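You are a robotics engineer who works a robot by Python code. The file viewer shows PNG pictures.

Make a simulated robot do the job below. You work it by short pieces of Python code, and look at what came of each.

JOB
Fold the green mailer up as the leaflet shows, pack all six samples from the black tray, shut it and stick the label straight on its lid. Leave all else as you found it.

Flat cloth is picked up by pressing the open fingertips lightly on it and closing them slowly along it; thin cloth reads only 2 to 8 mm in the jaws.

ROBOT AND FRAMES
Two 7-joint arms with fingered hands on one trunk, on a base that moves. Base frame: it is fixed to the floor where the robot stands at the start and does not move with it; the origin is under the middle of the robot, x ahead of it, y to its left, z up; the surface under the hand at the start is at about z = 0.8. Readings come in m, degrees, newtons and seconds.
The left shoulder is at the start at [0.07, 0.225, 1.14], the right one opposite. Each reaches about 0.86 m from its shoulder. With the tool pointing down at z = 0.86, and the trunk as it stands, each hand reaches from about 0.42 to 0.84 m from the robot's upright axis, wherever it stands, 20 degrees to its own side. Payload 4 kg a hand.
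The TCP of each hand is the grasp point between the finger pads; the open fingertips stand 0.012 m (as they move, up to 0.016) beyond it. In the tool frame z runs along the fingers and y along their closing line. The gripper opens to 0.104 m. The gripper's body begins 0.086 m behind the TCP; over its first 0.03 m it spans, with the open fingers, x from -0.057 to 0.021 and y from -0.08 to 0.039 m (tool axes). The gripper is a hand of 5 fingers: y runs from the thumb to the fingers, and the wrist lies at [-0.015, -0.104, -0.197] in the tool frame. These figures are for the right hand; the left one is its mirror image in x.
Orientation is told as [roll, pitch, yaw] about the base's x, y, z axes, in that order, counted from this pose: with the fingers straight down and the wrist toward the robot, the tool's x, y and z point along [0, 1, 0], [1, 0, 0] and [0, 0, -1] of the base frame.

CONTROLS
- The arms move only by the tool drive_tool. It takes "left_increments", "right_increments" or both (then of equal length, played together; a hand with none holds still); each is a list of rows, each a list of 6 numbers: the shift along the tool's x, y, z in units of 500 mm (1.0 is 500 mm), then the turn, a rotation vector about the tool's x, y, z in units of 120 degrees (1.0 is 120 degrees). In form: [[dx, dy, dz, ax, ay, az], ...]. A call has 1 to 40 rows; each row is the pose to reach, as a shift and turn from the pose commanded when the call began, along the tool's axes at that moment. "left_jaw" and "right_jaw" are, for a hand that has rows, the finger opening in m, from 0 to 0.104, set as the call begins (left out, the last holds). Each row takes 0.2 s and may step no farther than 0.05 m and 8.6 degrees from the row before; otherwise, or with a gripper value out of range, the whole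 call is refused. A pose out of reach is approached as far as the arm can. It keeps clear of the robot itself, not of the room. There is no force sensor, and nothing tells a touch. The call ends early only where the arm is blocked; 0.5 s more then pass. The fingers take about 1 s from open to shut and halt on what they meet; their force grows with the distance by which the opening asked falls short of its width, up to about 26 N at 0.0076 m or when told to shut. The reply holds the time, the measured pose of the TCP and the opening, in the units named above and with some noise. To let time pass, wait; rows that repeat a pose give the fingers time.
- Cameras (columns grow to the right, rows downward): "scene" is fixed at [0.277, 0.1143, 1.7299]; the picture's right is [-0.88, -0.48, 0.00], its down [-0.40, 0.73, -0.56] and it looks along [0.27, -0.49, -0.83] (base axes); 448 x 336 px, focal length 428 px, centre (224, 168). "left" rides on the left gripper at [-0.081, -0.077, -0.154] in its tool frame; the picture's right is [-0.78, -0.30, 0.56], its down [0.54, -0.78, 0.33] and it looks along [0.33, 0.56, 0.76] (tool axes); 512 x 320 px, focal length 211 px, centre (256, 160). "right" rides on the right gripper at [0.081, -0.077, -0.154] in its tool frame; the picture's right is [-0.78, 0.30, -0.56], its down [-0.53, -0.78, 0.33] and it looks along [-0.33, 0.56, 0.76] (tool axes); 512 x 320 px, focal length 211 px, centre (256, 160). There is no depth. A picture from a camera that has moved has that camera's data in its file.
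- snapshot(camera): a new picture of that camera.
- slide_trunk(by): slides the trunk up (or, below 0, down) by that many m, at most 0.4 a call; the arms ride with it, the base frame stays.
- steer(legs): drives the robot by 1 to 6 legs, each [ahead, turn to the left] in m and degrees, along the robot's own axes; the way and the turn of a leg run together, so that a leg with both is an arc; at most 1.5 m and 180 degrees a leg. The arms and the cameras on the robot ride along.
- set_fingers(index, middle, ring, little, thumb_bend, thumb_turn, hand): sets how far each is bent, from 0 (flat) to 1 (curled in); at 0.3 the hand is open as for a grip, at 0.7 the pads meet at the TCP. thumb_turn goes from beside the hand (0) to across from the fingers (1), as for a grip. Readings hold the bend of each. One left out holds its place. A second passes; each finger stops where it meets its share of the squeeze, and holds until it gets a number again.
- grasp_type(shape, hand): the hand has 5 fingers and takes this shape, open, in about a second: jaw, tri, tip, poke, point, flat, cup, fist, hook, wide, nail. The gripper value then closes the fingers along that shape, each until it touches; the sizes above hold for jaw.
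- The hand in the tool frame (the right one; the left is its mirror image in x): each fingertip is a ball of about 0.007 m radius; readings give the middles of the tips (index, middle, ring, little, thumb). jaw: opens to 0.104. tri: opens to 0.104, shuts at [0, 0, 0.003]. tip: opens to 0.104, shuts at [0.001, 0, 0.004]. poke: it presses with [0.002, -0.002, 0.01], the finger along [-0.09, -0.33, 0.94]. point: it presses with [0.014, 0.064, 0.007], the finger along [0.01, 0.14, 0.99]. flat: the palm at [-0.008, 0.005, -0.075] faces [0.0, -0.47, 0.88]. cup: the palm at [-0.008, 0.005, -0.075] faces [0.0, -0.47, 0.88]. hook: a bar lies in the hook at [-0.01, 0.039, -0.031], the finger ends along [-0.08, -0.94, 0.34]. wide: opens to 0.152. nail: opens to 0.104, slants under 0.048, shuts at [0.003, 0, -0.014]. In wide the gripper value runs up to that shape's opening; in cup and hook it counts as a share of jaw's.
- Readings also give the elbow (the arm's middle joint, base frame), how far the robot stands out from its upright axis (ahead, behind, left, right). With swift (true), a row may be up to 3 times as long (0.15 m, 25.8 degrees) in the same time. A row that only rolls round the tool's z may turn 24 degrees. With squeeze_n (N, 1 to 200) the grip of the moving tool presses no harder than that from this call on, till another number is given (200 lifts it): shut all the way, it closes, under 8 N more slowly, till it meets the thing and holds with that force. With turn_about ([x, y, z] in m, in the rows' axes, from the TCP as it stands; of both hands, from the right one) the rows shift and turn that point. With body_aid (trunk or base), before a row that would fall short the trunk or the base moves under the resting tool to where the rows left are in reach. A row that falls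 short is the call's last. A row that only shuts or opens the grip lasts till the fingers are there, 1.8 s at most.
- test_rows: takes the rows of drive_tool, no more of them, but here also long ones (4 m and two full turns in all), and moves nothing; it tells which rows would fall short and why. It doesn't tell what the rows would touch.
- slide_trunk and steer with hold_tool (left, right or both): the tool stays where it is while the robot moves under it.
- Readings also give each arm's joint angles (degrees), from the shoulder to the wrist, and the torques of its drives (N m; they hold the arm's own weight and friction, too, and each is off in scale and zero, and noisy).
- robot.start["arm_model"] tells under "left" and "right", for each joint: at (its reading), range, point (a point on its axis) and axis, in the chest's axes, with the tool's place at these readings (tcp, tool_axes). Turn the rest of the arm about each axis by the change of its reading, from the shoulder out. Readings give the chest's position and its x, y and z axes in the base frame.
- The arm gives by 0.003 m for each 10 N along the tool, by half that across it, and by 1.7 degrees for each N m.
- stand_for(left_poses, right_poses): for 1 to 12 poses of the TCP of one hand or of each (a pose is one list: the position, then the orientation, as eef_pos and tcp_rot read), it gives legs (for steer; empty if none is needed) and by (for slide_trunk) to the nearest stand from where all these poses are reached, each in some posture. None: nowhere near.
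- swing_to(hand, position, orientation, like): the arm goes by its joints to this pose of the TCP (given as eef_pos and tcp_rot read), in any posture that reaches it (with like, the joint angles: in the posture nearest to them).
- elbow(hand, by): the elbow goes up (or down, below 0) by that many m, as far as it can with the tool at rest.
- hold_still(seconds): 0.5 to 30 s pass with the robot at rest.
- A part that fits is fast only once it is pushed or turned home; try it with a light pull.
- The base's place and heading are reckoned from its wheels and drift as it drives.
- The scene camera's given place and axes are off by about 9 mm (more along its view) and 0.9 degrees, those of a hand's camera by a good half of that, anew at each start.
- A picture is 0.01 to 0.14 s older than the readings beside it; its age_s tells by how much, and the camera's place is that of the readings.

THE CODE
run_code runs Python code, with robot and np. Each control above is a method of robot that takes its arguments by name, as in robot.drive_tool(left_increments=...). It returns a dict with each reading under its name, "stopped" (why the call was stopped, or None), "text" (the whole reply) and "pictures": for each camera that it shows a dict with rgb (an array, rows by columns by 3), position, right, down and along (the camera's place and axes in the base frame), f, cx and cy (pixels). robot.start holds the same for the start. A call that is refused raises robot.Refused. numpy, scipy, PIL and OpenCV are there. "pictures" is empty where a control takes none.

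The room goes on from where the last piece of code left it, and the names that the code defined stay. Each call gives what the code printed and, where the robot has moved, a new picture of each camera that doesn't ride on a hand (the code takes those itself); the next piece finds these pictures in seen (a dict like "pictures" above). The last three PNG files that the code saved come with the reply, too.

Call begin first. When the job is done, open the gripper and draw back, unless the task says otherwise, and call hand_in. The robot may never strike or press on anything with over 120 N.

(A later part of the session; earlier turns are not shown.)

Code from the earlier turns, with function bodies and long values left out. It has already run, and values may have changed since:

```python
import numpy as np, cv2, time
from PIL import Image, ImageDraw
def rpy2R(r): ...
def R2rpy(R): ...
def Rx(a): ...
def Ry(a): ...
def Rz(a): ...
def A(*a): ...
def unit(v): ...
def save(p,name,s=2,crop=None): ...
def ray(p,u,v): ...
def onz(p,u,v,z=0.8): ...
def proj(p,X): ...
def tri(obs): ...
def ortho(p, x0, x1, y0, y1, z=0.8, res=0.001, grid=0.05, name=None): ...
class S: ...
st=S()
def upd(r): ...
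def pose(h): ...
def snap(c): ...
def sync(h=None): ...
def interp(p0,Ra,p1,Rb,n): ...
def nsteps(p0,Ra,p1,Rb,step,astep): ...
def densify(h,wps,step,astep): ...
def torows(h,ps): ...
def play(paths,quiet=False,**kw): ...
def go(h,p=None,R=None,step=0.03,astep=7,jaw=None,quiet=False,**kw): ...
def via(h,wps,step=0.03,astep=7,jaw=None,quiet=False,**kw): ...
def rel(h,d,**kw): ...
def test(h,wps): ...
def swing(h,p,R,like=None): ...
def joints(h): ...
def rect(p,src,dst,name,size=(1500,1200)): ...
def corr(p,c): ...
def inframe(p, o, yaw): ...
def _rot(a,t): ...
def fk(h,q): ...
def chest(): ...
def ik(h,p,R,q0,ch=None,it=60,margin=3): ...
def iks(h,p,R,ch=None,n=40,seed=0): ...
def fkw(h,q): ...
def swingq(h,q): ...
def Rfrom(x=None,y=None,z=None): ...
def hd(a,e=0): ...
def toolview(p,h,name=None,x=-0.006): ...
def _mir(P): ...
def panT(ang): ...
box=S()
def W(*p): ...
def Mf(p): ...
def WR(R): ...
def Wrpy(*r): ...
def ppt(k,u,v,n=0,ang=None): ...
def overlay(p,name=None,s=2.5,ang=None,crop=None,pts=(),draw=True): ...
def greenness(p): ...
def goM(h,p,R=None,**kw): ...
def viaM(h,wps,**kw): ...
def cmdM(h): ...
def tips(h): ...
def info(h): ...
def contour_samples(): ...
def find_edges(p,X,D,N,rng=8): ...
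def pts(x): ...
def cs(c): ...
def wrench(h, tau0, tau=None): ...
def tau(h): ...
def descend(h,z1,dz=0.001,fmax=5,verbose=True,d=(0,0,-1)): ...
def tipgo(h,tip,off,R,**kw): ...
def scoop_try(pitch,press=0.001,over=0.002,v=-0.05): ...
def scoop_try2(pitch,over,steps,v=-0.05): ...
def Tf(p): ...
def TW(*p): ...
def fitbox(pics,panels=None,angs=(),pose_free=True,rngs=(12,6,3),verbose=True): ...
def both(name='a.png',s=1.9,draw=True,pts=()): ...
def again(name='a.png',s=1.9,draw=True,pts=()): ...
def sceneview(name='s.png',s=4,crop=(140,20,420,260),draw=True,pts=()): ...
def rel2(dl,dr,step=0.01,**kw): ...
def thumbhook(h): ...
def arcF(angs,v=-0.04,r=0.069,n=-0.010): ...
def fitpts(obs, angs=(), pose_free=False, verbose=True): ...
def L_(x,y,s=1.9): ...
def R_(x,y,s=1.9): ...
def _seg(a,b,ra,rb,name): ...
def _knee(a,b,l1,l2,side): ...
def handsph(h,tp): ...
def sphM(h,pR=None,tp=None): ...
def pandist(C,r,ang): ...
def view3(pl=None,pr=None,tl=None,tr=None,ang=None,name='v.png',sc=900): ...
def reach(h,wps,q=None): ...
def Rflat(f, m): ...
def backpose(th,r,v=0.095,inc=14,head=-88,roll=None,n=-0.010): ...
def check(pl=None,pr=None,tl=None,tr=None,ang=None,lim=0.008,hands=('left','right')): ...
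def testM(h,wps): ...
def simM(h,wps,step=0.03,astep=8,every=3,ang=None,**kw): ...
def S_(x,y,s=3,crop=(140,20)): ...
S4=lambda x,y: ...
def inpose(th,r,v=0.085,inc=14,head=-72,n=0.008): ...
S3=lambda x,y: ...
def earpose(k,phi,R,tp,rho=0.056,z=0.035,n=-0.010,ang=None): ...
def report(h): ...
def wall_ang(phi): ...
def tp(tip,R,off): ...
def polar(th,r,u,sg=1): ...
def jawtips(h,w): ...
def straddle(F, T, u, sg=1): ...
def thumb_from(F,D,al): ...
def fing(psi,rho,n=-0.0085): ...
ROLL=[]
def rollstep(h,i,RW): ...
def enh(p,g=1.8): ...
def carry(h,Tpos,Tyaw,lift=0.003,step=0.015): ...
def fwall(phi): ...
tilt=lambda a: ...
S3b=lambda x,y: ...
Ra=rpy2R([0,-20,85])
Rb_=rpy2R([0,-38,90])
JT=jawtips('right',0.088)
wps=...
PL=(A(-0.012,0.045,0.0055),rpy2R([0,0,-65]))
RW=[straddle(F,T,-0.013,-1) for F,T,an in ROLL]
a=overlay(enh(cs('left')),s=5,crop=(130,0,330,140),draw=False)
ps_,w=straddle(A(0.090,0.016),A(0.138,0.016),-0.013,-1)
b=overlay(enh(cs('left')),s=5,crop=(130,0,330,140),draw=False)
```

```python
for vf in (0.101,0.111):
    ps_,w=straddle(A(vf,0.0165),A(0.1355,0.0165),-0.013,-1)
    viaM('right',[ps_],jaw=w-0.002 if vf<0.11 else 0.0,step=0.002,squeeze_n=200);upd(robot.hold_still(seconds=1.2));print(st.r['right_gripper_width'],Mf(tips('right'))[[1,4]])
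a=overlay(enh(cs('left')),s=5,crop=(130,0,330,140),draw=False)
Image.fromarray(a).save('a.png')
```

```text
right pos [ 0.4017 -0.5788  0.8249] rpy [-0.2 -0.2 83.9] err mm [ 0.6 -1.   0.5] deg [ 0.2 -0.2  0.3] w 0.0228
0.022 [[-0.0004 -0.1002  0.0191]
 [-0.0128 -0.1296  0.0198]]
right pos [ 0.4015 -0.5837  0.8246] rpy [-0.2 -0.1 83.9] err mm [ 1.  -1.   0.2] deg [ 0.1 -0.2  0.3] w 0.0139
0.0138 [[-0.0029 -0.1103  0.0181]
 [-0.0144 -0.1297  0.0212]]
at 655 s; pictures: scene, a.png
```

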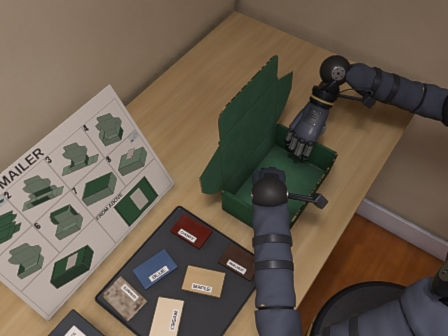

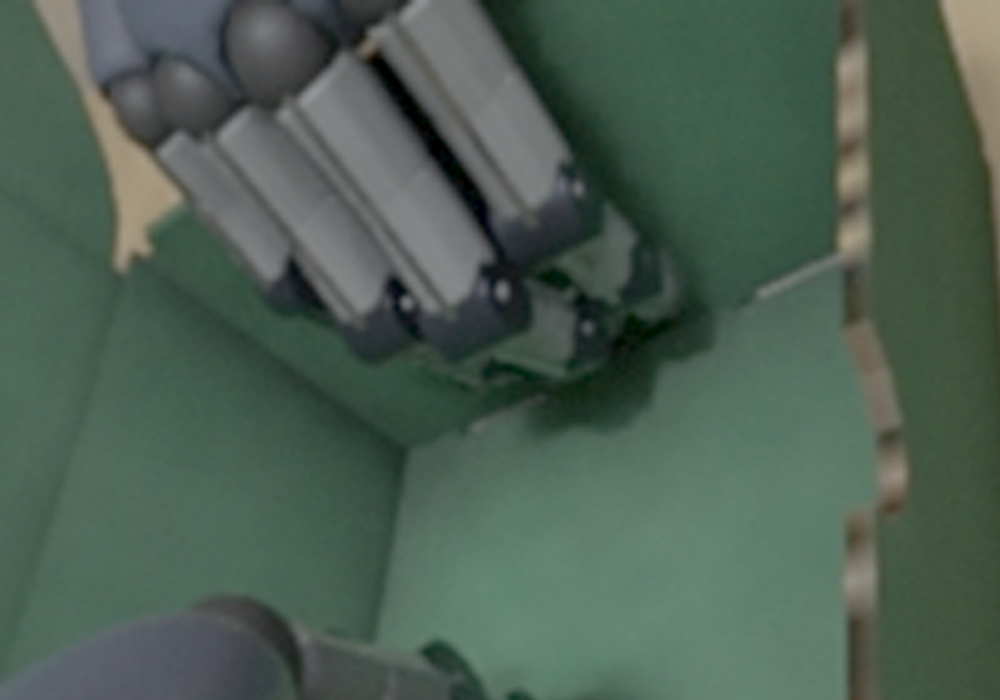

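```python
print(st.r['right_fingertips'],st.r['right_bend'])
go('right',jaw=0.05,quiet=True);upd(robot.hold_still(seconds=1))
rel('right',(0,0,0.10),step=0.02,quiet=True)
goM('right',A(-0.06,-0.22,0.14),rpy2R([0,-10,60]))
box.ang.update(sideR=90,stripR=90,inR=90,feR=90,beR=90)
rel('left',(0,0,0.012),quiet=True);goM('left',A(-0.005,-0.035,0.018),rpy2R([0,-8,-55]),jaw=0.04);print(check(hands=['left']))
both();overlay(enh(st.pl),'b.png',s=5,crop=(150,40,400,200),draw=False);
```

```text
[[0.0052, 0.014, 0.0032], [-0.0105, 0.0144, 0.0029], [-0.0272, 0.0143, -0.0009], [-0.0428, 0.0136, -0.0116], [0.0011, -0.0049, -0.0003]] [0.66, 0.65, 0.65, 0.67, 0.68, 1.0]
right pos [ 0.3421 -0.6735  0.9437] rpy [ -0.1 -10.2  53.5] err mm [-0.9  0.1 -0.7] deg [ 0.1 -0.2 -0.1] w 0.0502
left pos [ 0.4201 -0.4972  0.8221] rpy [  0.2  -7.9 -61.4] err mm [ 1.8 -1.3 -0.3] deg [ 0.2 -0.1  0. ] w 0.0411
LR 126(palm,iT) | l-base:tT+4 | l-table:tT+7
at 663 s; pictures: scene, a.png, b.png
```

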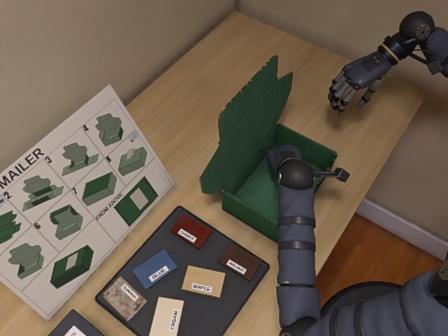

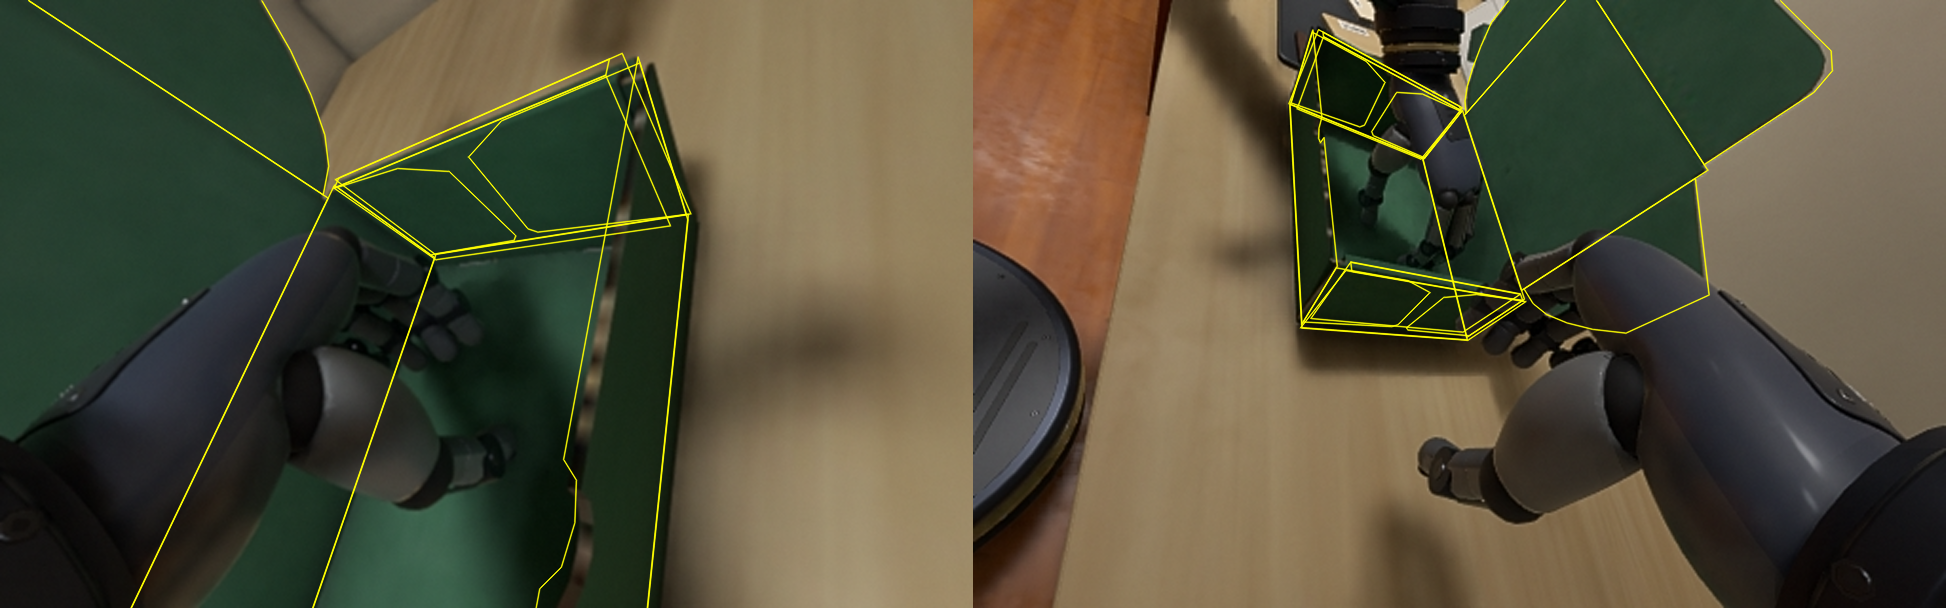

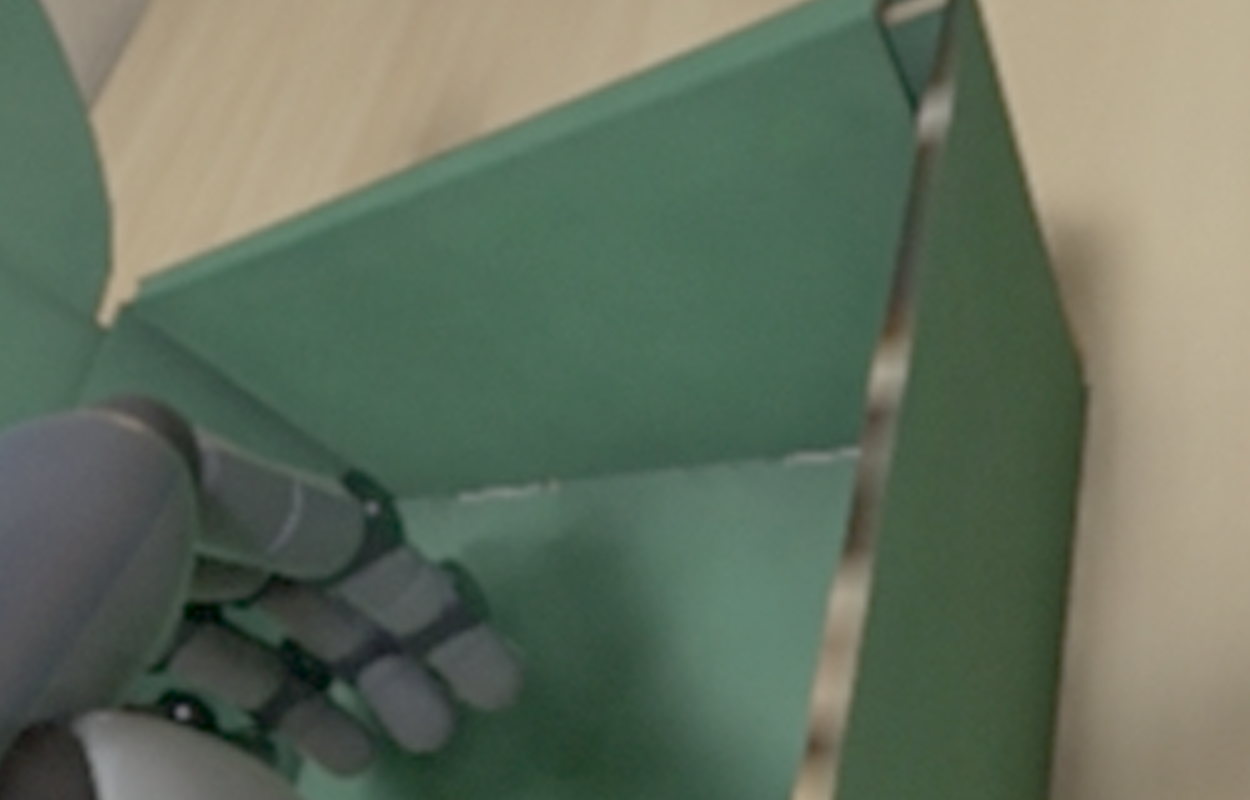

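```python
print(box.ang)
both('a.png',draw=False); sceneview('s.png',s=3,crop=(60,0,448,300),draw=False)
print(check())
```

```text
{'front': 86, 'back': 89, 'lid': -2.8, 'feL': 90, 'beL': 90, 'sideL': 90, 'stripL': 90, 'inL': 90, 'feR': 90, 'beR': 90, 'sideR': 90, 'stripR': 90, 'inR': 90}
LR 126(palm,iT) | l-base:tT+4 | l-table:tT+7
at 663 s; pictures: a.png, s.png
```

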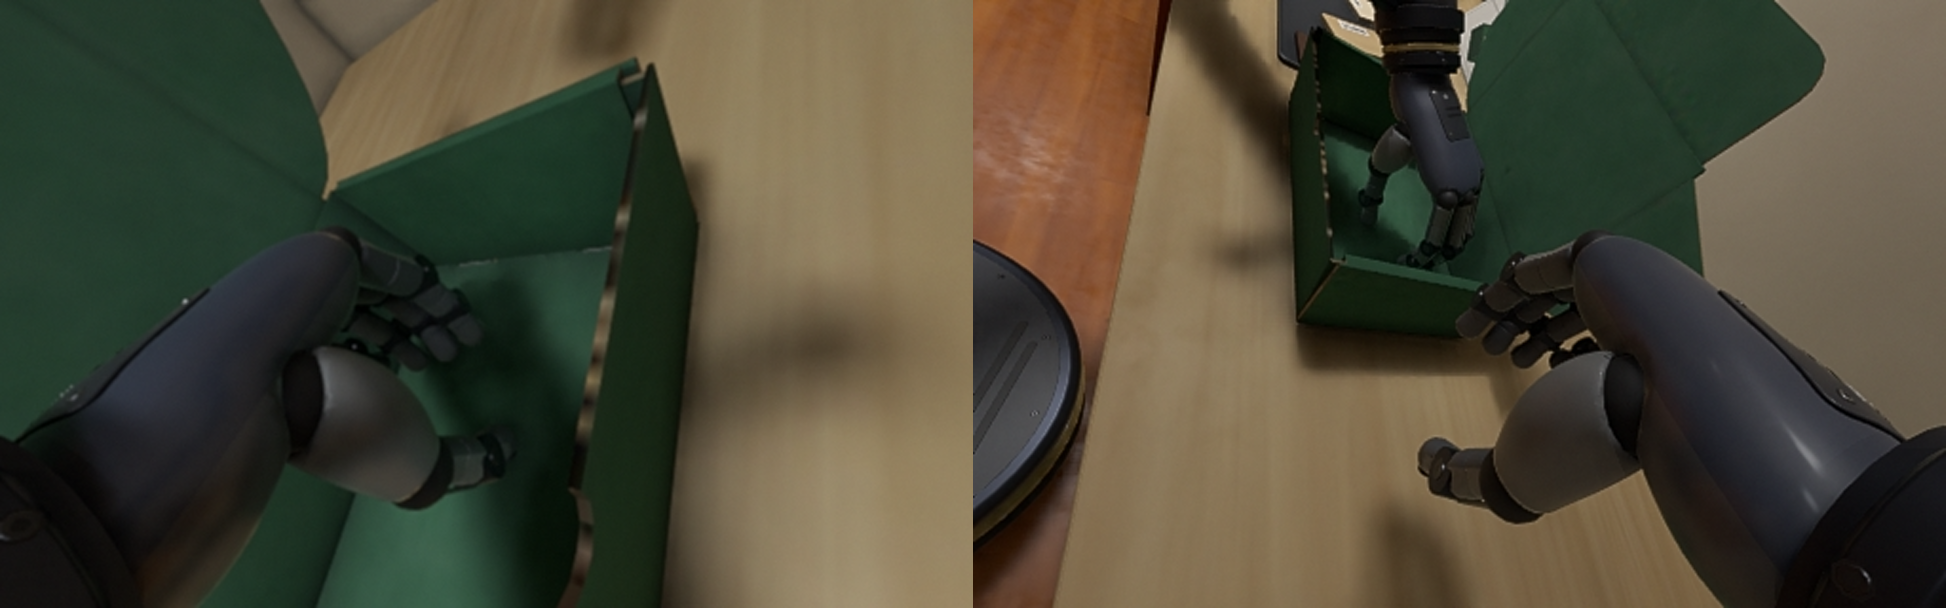

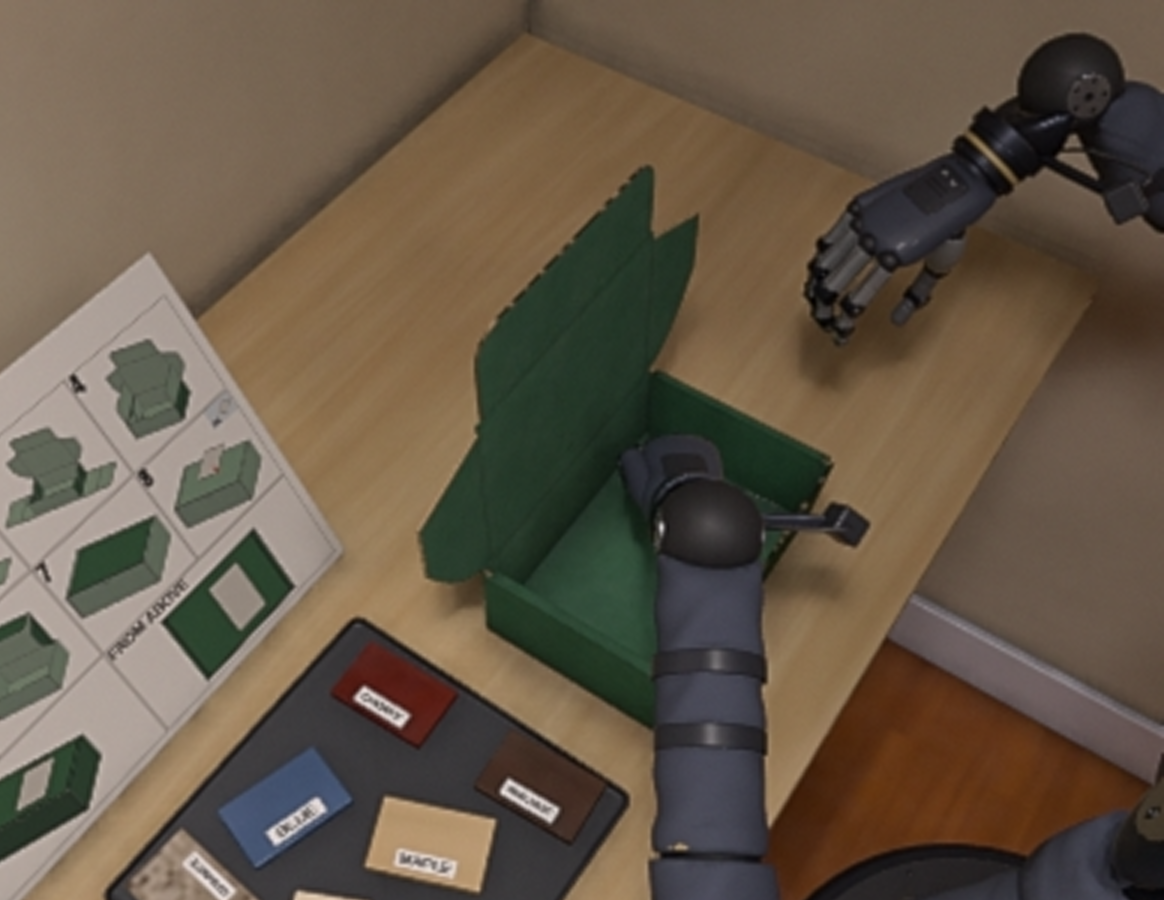

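```python
save(enh(st.pl),'z1.png',s=7,crop=(150,20,380,170))
p,R=cmdM('left')
goM('left',p+A(0,0,0.14),step=0.02)
both('a.png',draw=True)
print(check())
```

```text
left pos [ 0.4199 -0.4941  0.9618] rpy [  0.2  -8.  -61.4] err mm [ 1.6  1.8 -0.6] deg [ 0.1 -0.2  0. ] w 0.0399
LR 107(i2,m1)
at 665 s; pictures: scene, z1.png, a.png
```

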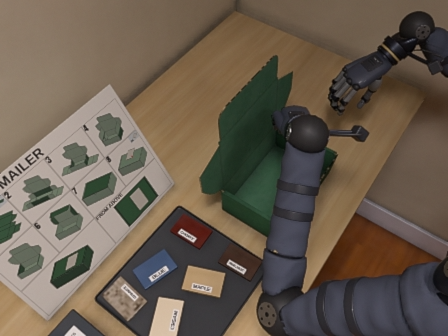

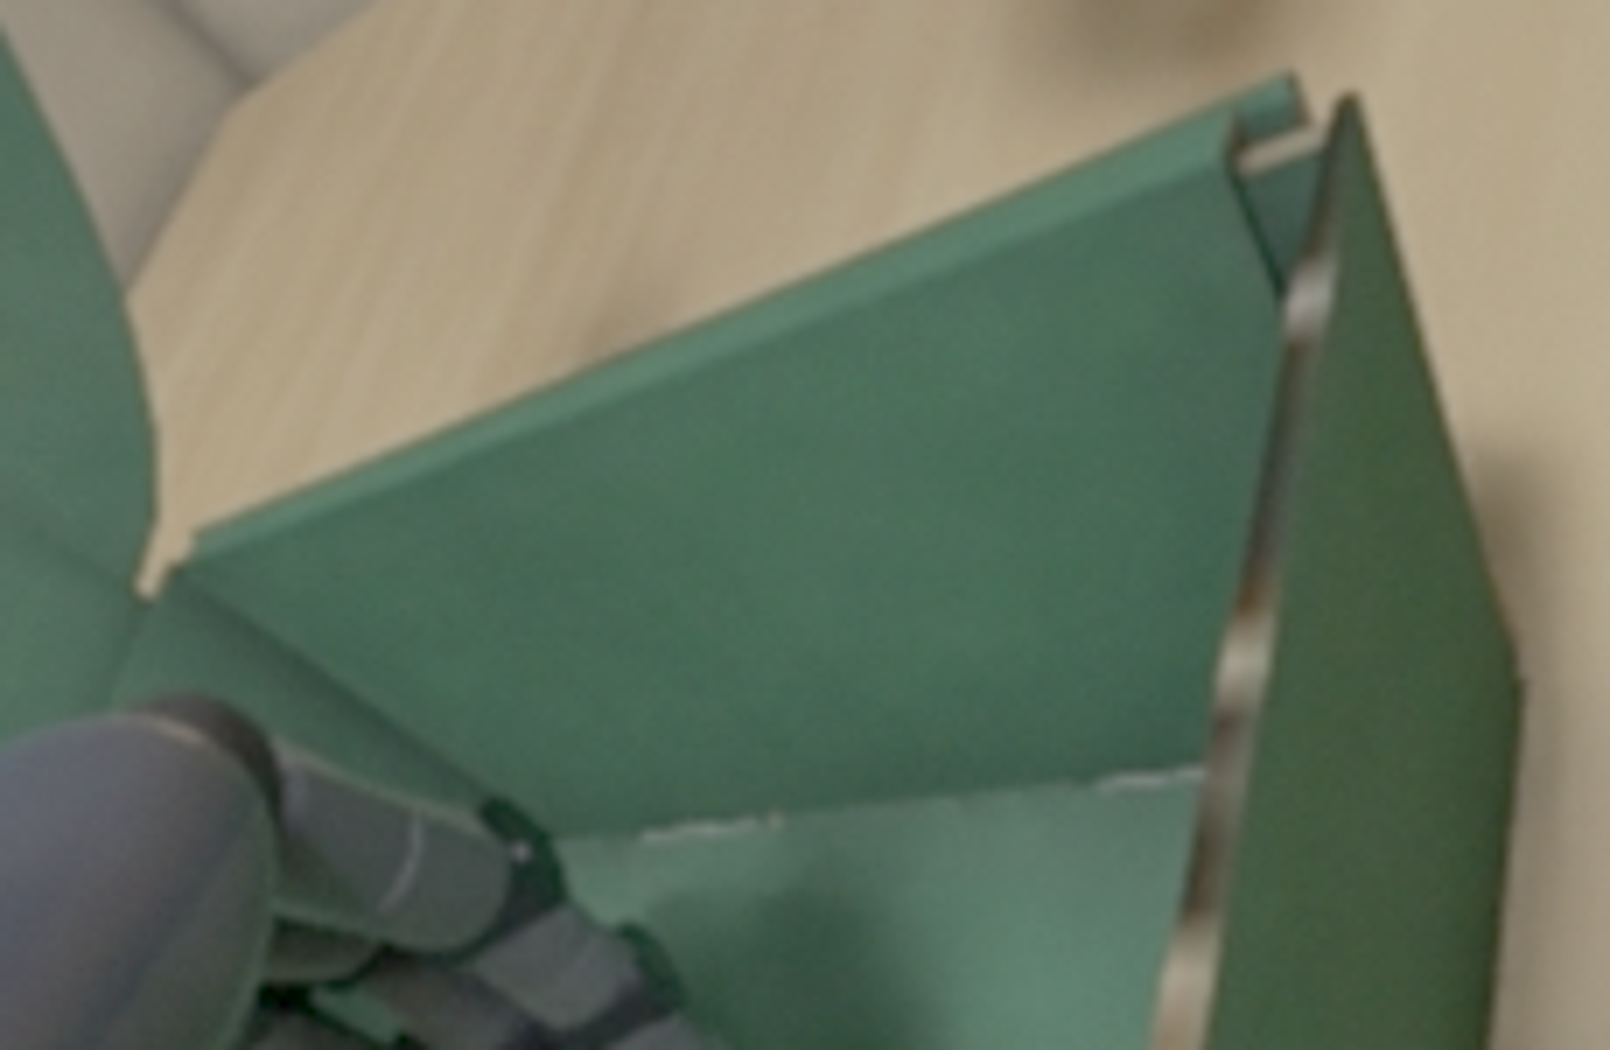

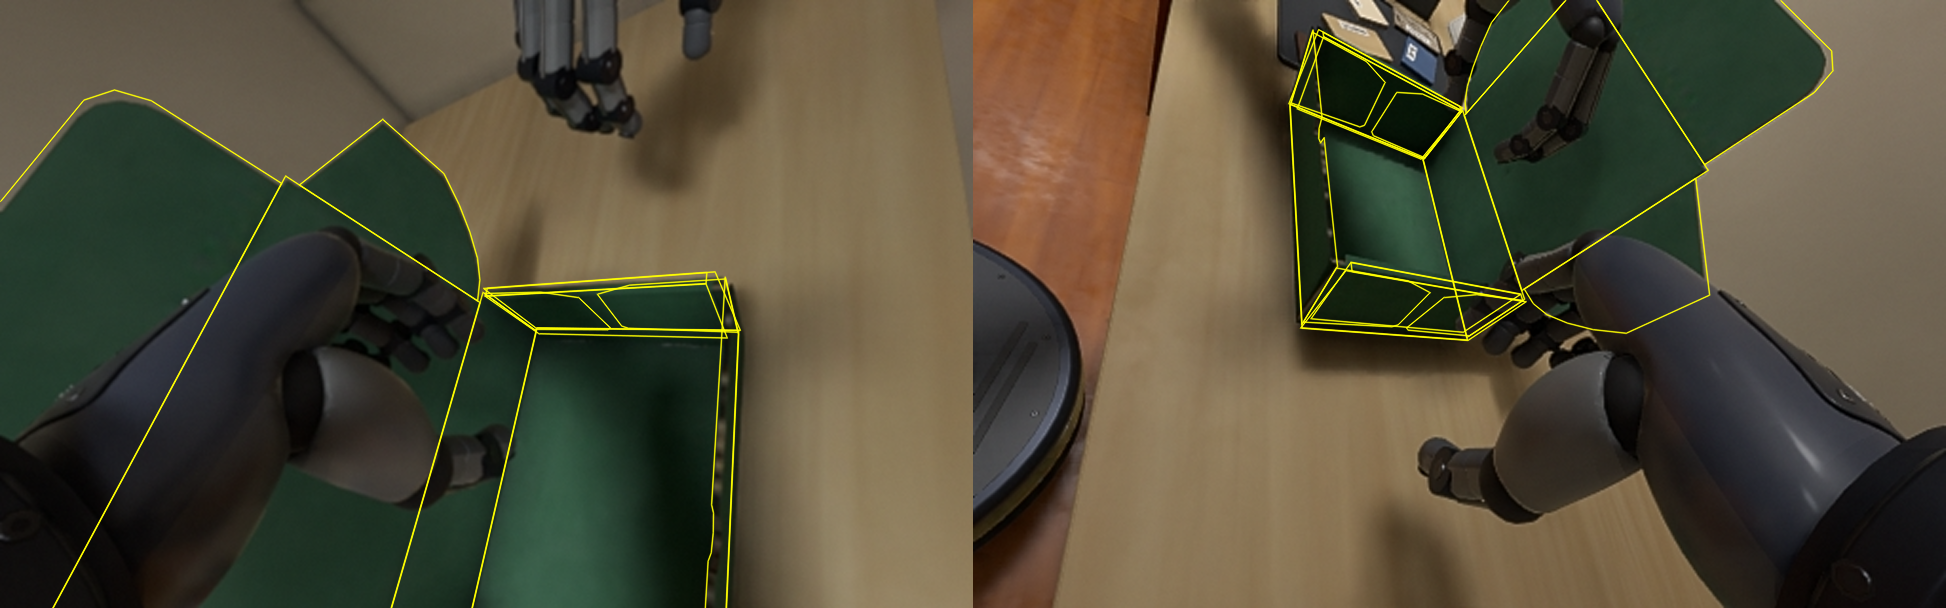

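```python
goM('left',A(-0.02,0.06,0.13),rpy2R([0,-15,-65]),step=0.02)
both('a.png',draw=False); sceneview('s.png',s=3,crop=(180,30,448,300),draw=True)
fitbox([st.pl,st.pr,st.ps],['lid','tuck','wingL','wingR'],angs=('lid',),rngs=(6,3))
again('b.png')
for u in (0.04,-0.02):
    ps_,w=straddle((0.10,0.018),(0.15,0.018),u,-1)
    print(ps_[0],R2rpy(ps_[1]),w,check(pr=ps_,tr=jawtips('right',w),hands=['right']))
    print(testM('right',[(ps_[0]+A(0,0,0.12),ps_[1]),ps_]))
```

```text
left pos [ 0.4127 -0.399   0.9337] rpy [  0.3 -15.  -71.3] err mm [-1.3  0.8 -0.7] deg [ 0.1 -0.3  0.2] w 0.0399
box T [-0.0587  0.1698  0.    ] yaw 0.59 {'front': 86, 'back': 89, 'lid': -3.3, 'feL': 90, 'beL': 90, 'sideL': 90, 'stripL': 90, 'inL': 90, 'feR': 90, 'beR': 90, 'sideR': 90, 'stripR': 90, 'inR': 90} [36, 20, 88] med 0.4
[ 0.04   -0.125   0.0215] [ 0.  0. 90.] 0.03499999999999999 LR 115(iT,i1) | r-back:l1-9,l2-9,lT-7,r1+5 | r-lid:palm-14,l1-10,l2+1,r1+5 | r-wingR:palm-14,wrist-1,l1+8
every row is in reach
[-0.02   -0.125   0.0215] [ 0.  0. 90.] 0.03499999999999999 LR 104(iT,m1)
every row is in reach
at 667 s; pictures: scene, a.png, s.png, b.png
```

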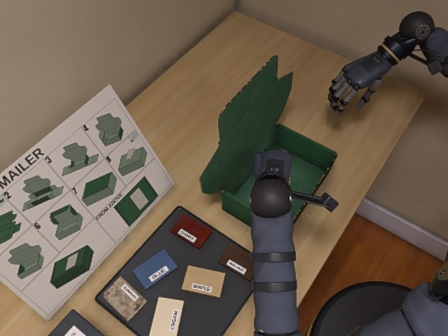

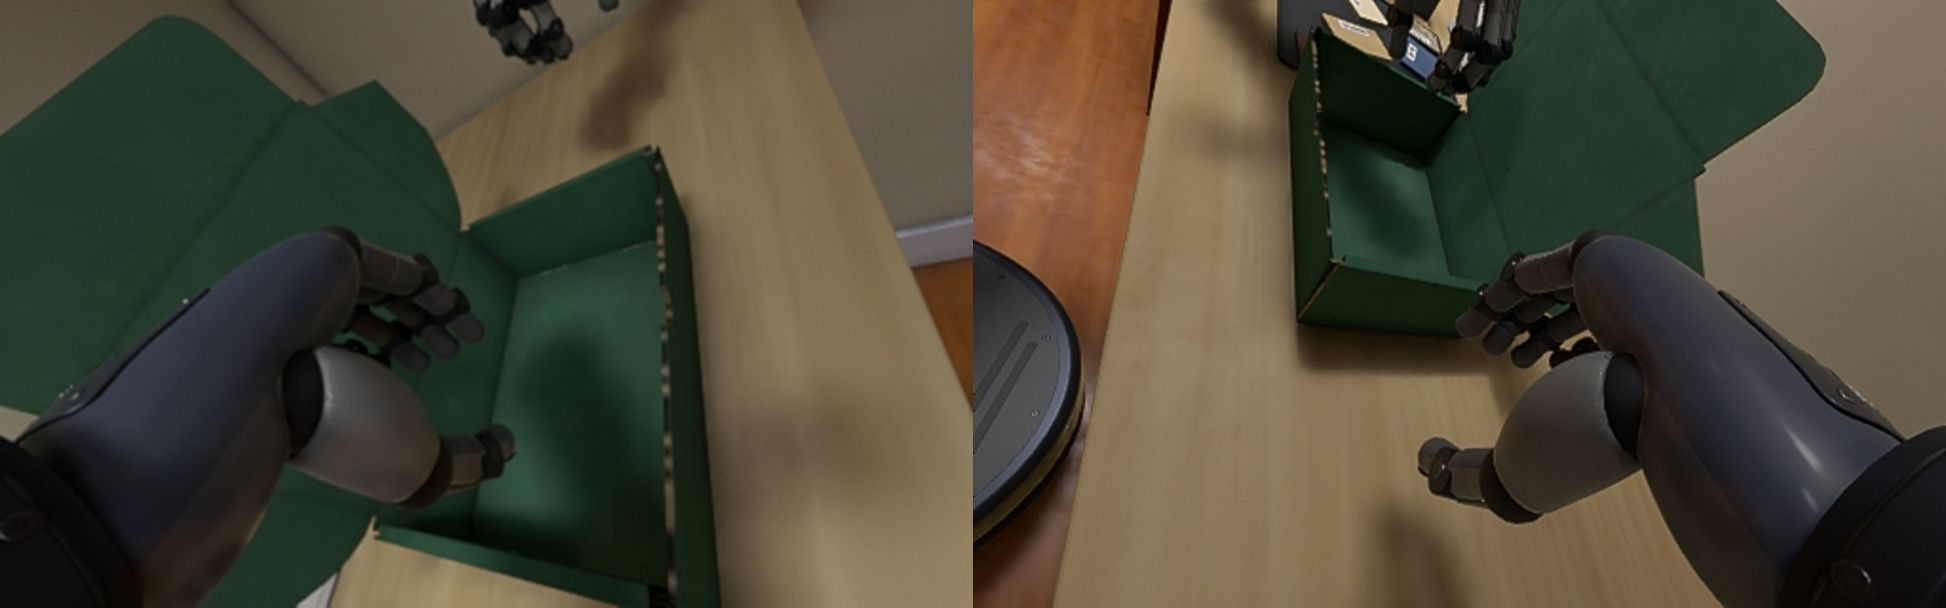

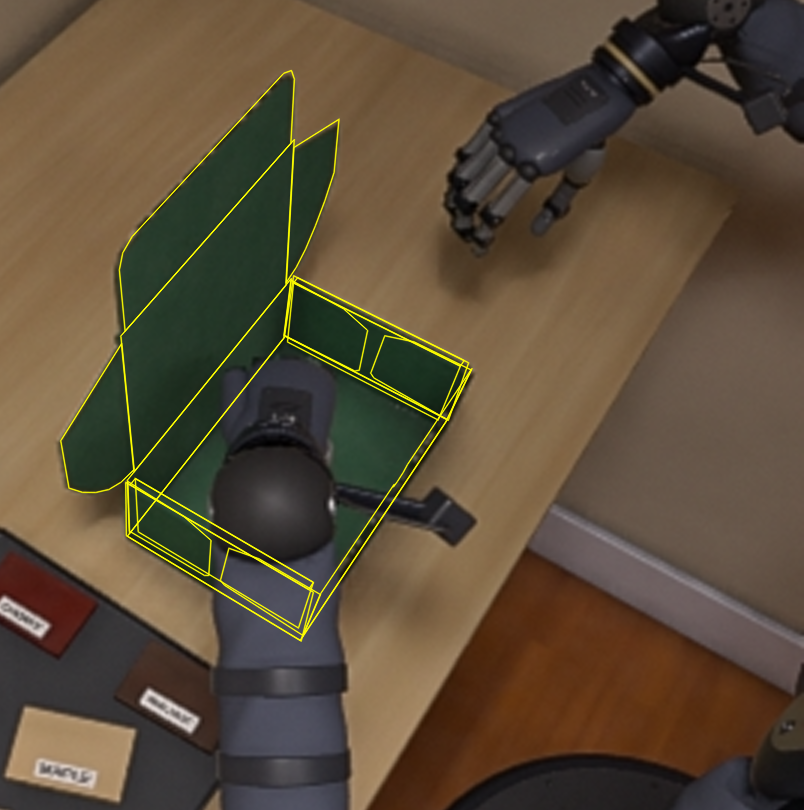

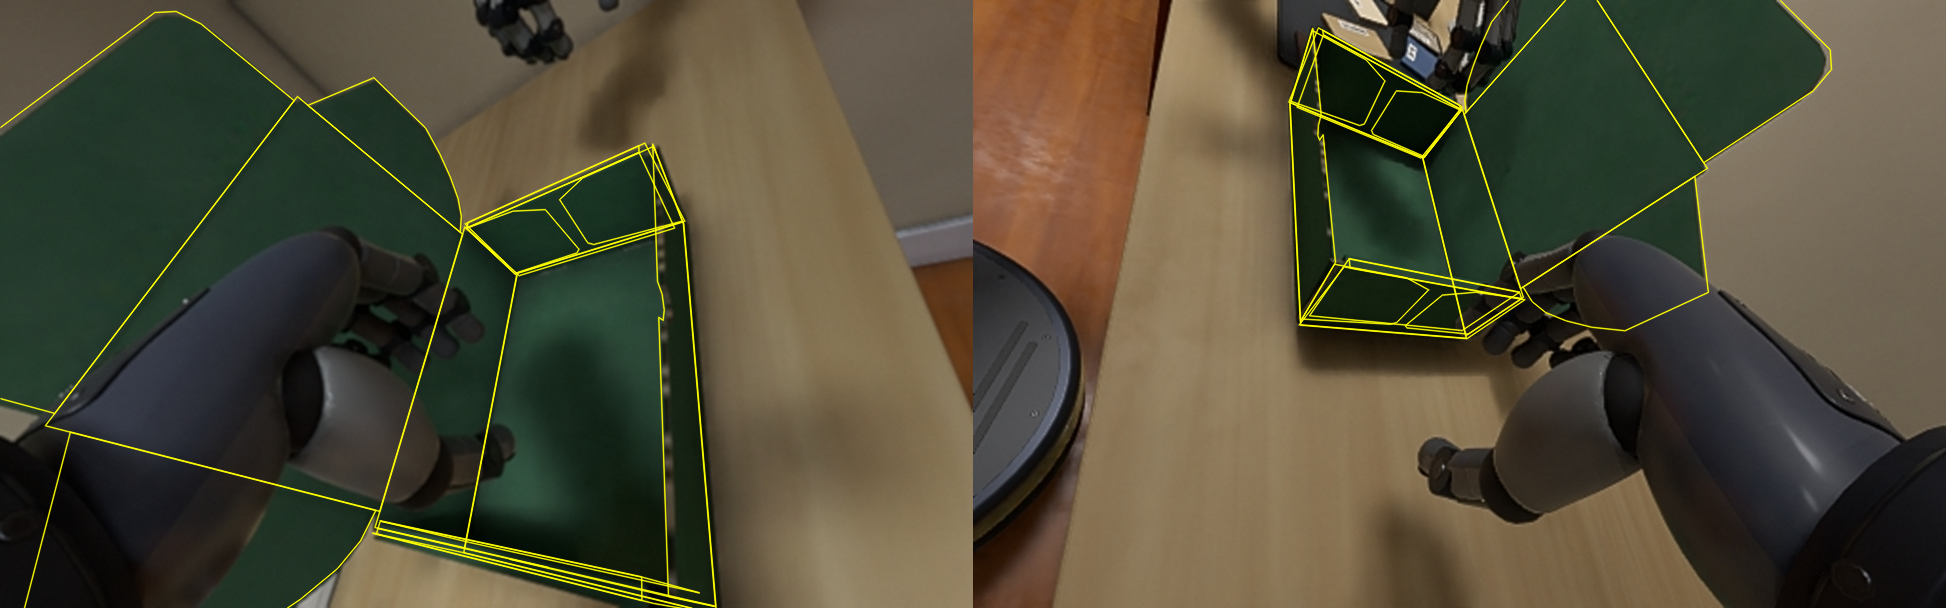

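```python
ps_,w=straddle((0.098,0.014),(0.147,0.014),-0.012,-1)
print(ps_[0],check(pr=ps_,tr=jawtips('right',w),hands=['right']))
simM('right',[(ps_[0]+A(0,0,0.12),ps_[1]),ps_],every=2)
viaM('right',[(ps_[0]+A(0,0,0.12),ps_[1])],jaw=0.045)
viaM('right',[ps_],step=0.015)
p0=cs('left')
goM('right',*ps_,jaw=0.0,squeeze_n=200); upd(robot.hold_still(seconds=1.0)); print(st.r['right_gripper_width'],Mf(tips('right')))
p1=cs('left')
im=[overlay(enh(p),s=7,crop=(240,70,370,170),draw=False) for p in (p0,p1)]
Image.fromarray(np.hstack(im)).save('z1.png')
```

```text
[-0.012  -0.1225  0.0175] LR 103(iT,m1) | r-base:iT+7,mT+7
0 [ 34.  31. -23. 107.  76. -88. -37.]  [-0.39 -0.25  0.17] LR 160(m1,m1)
2 [ 45.  22. -33.  96.  77. -94. -45.]  [-0.33 -0.21  0.19] LR 100(m1,m1)
4 [ 47.  18. -39.  88.  75. -94. -53.]  [-0.31 -0.19  0.19] LR 77(m1,m1)
6 [ 43.  18. -41.  84.  72. -89. -59.]  [-0.33 -0.18  0.17] LR 93(iT,m1)
7 [ 41.  17. -41.  81.  71. -86. -62.]  [-0.33 -0.18  0.16] LR 103(iT,m1) | r-base:iT+6
right pos [ 0.399  -0.5816  0.9432] rpy [ 0.2 -0.2 83.5] err mm [-1.9 -1.6  1.3] deg [0.2 0.2 0.1] w 0.045
right pos [ 0.4009 -0.5811  0.8225] rpy [ 0.1 -0.3 83.5] err mm [-0.  -1.1  0.6] deg [0.3 0.1 0.1] w 0.045
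right pos [ 0.4008 -0.5811  0.8224] rpy [ 0.2 -0.3 83.6] err mm [-0.1 -1.1  0.5] deg [0.3 0.2 0.2] w 0.0034
0.0022 [[-0.0222 -0.1147  0.0152]
 [-0.001  -0.1174  0.0167]
 [ 0.0155 -0.1191  0.0194]
 [ 0.029  -0.1178  0.033 ]
 [-0.0145 -0.1337  0.0166]]
at 674 s; pictures: scene, z1.png
```

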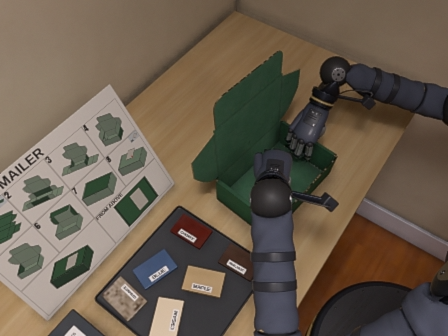

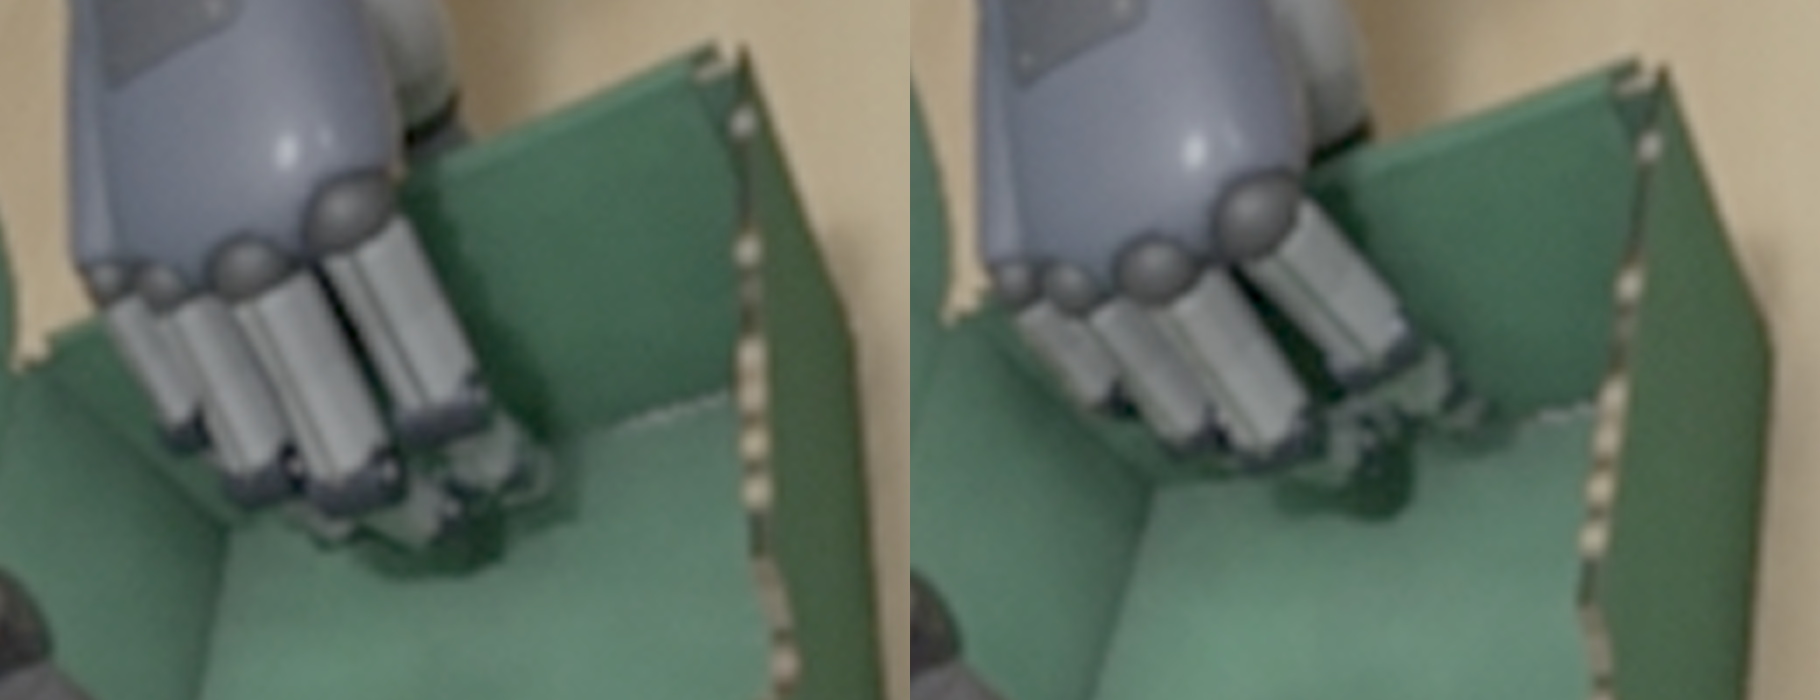

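```python
pw,Rw=st.cmd['right']
both('a.png',draw=False); st.ps=cs('scene')
y0=box.yaw; o0=box.o.copy()
# first guess: turned about the pinch
for dy in (-6,):
    box.yaw=y0+dy; c=pw.copy(); box.o=c+Rz(dy)@(o0-c)
fitbox([st.pl,st.pr,st.ps],['lid','tuck','wingL','wingR'],angs=('lid',),rngs=(12,6,3))
again('b.png'); overlay(st.ps,'s.png',s=3,crop=(180,30,448,300))
```

```text
box T [-0.046   0.1643  0.    ] yaw -6.43 {'front': 86, 'back': 89, 'lid': -3.1, 'feL': 90, 'beL': 90, 'sideL': 90, 'stripL': 90, 'inL': 90, 'feR': 90, 'beR': 90, 'sideR': 90, 'stripR': 90, 'inR': 90} [31, 2, 90] med 0.4
at 674 s; pictures: a.png, b.png, s.png
```

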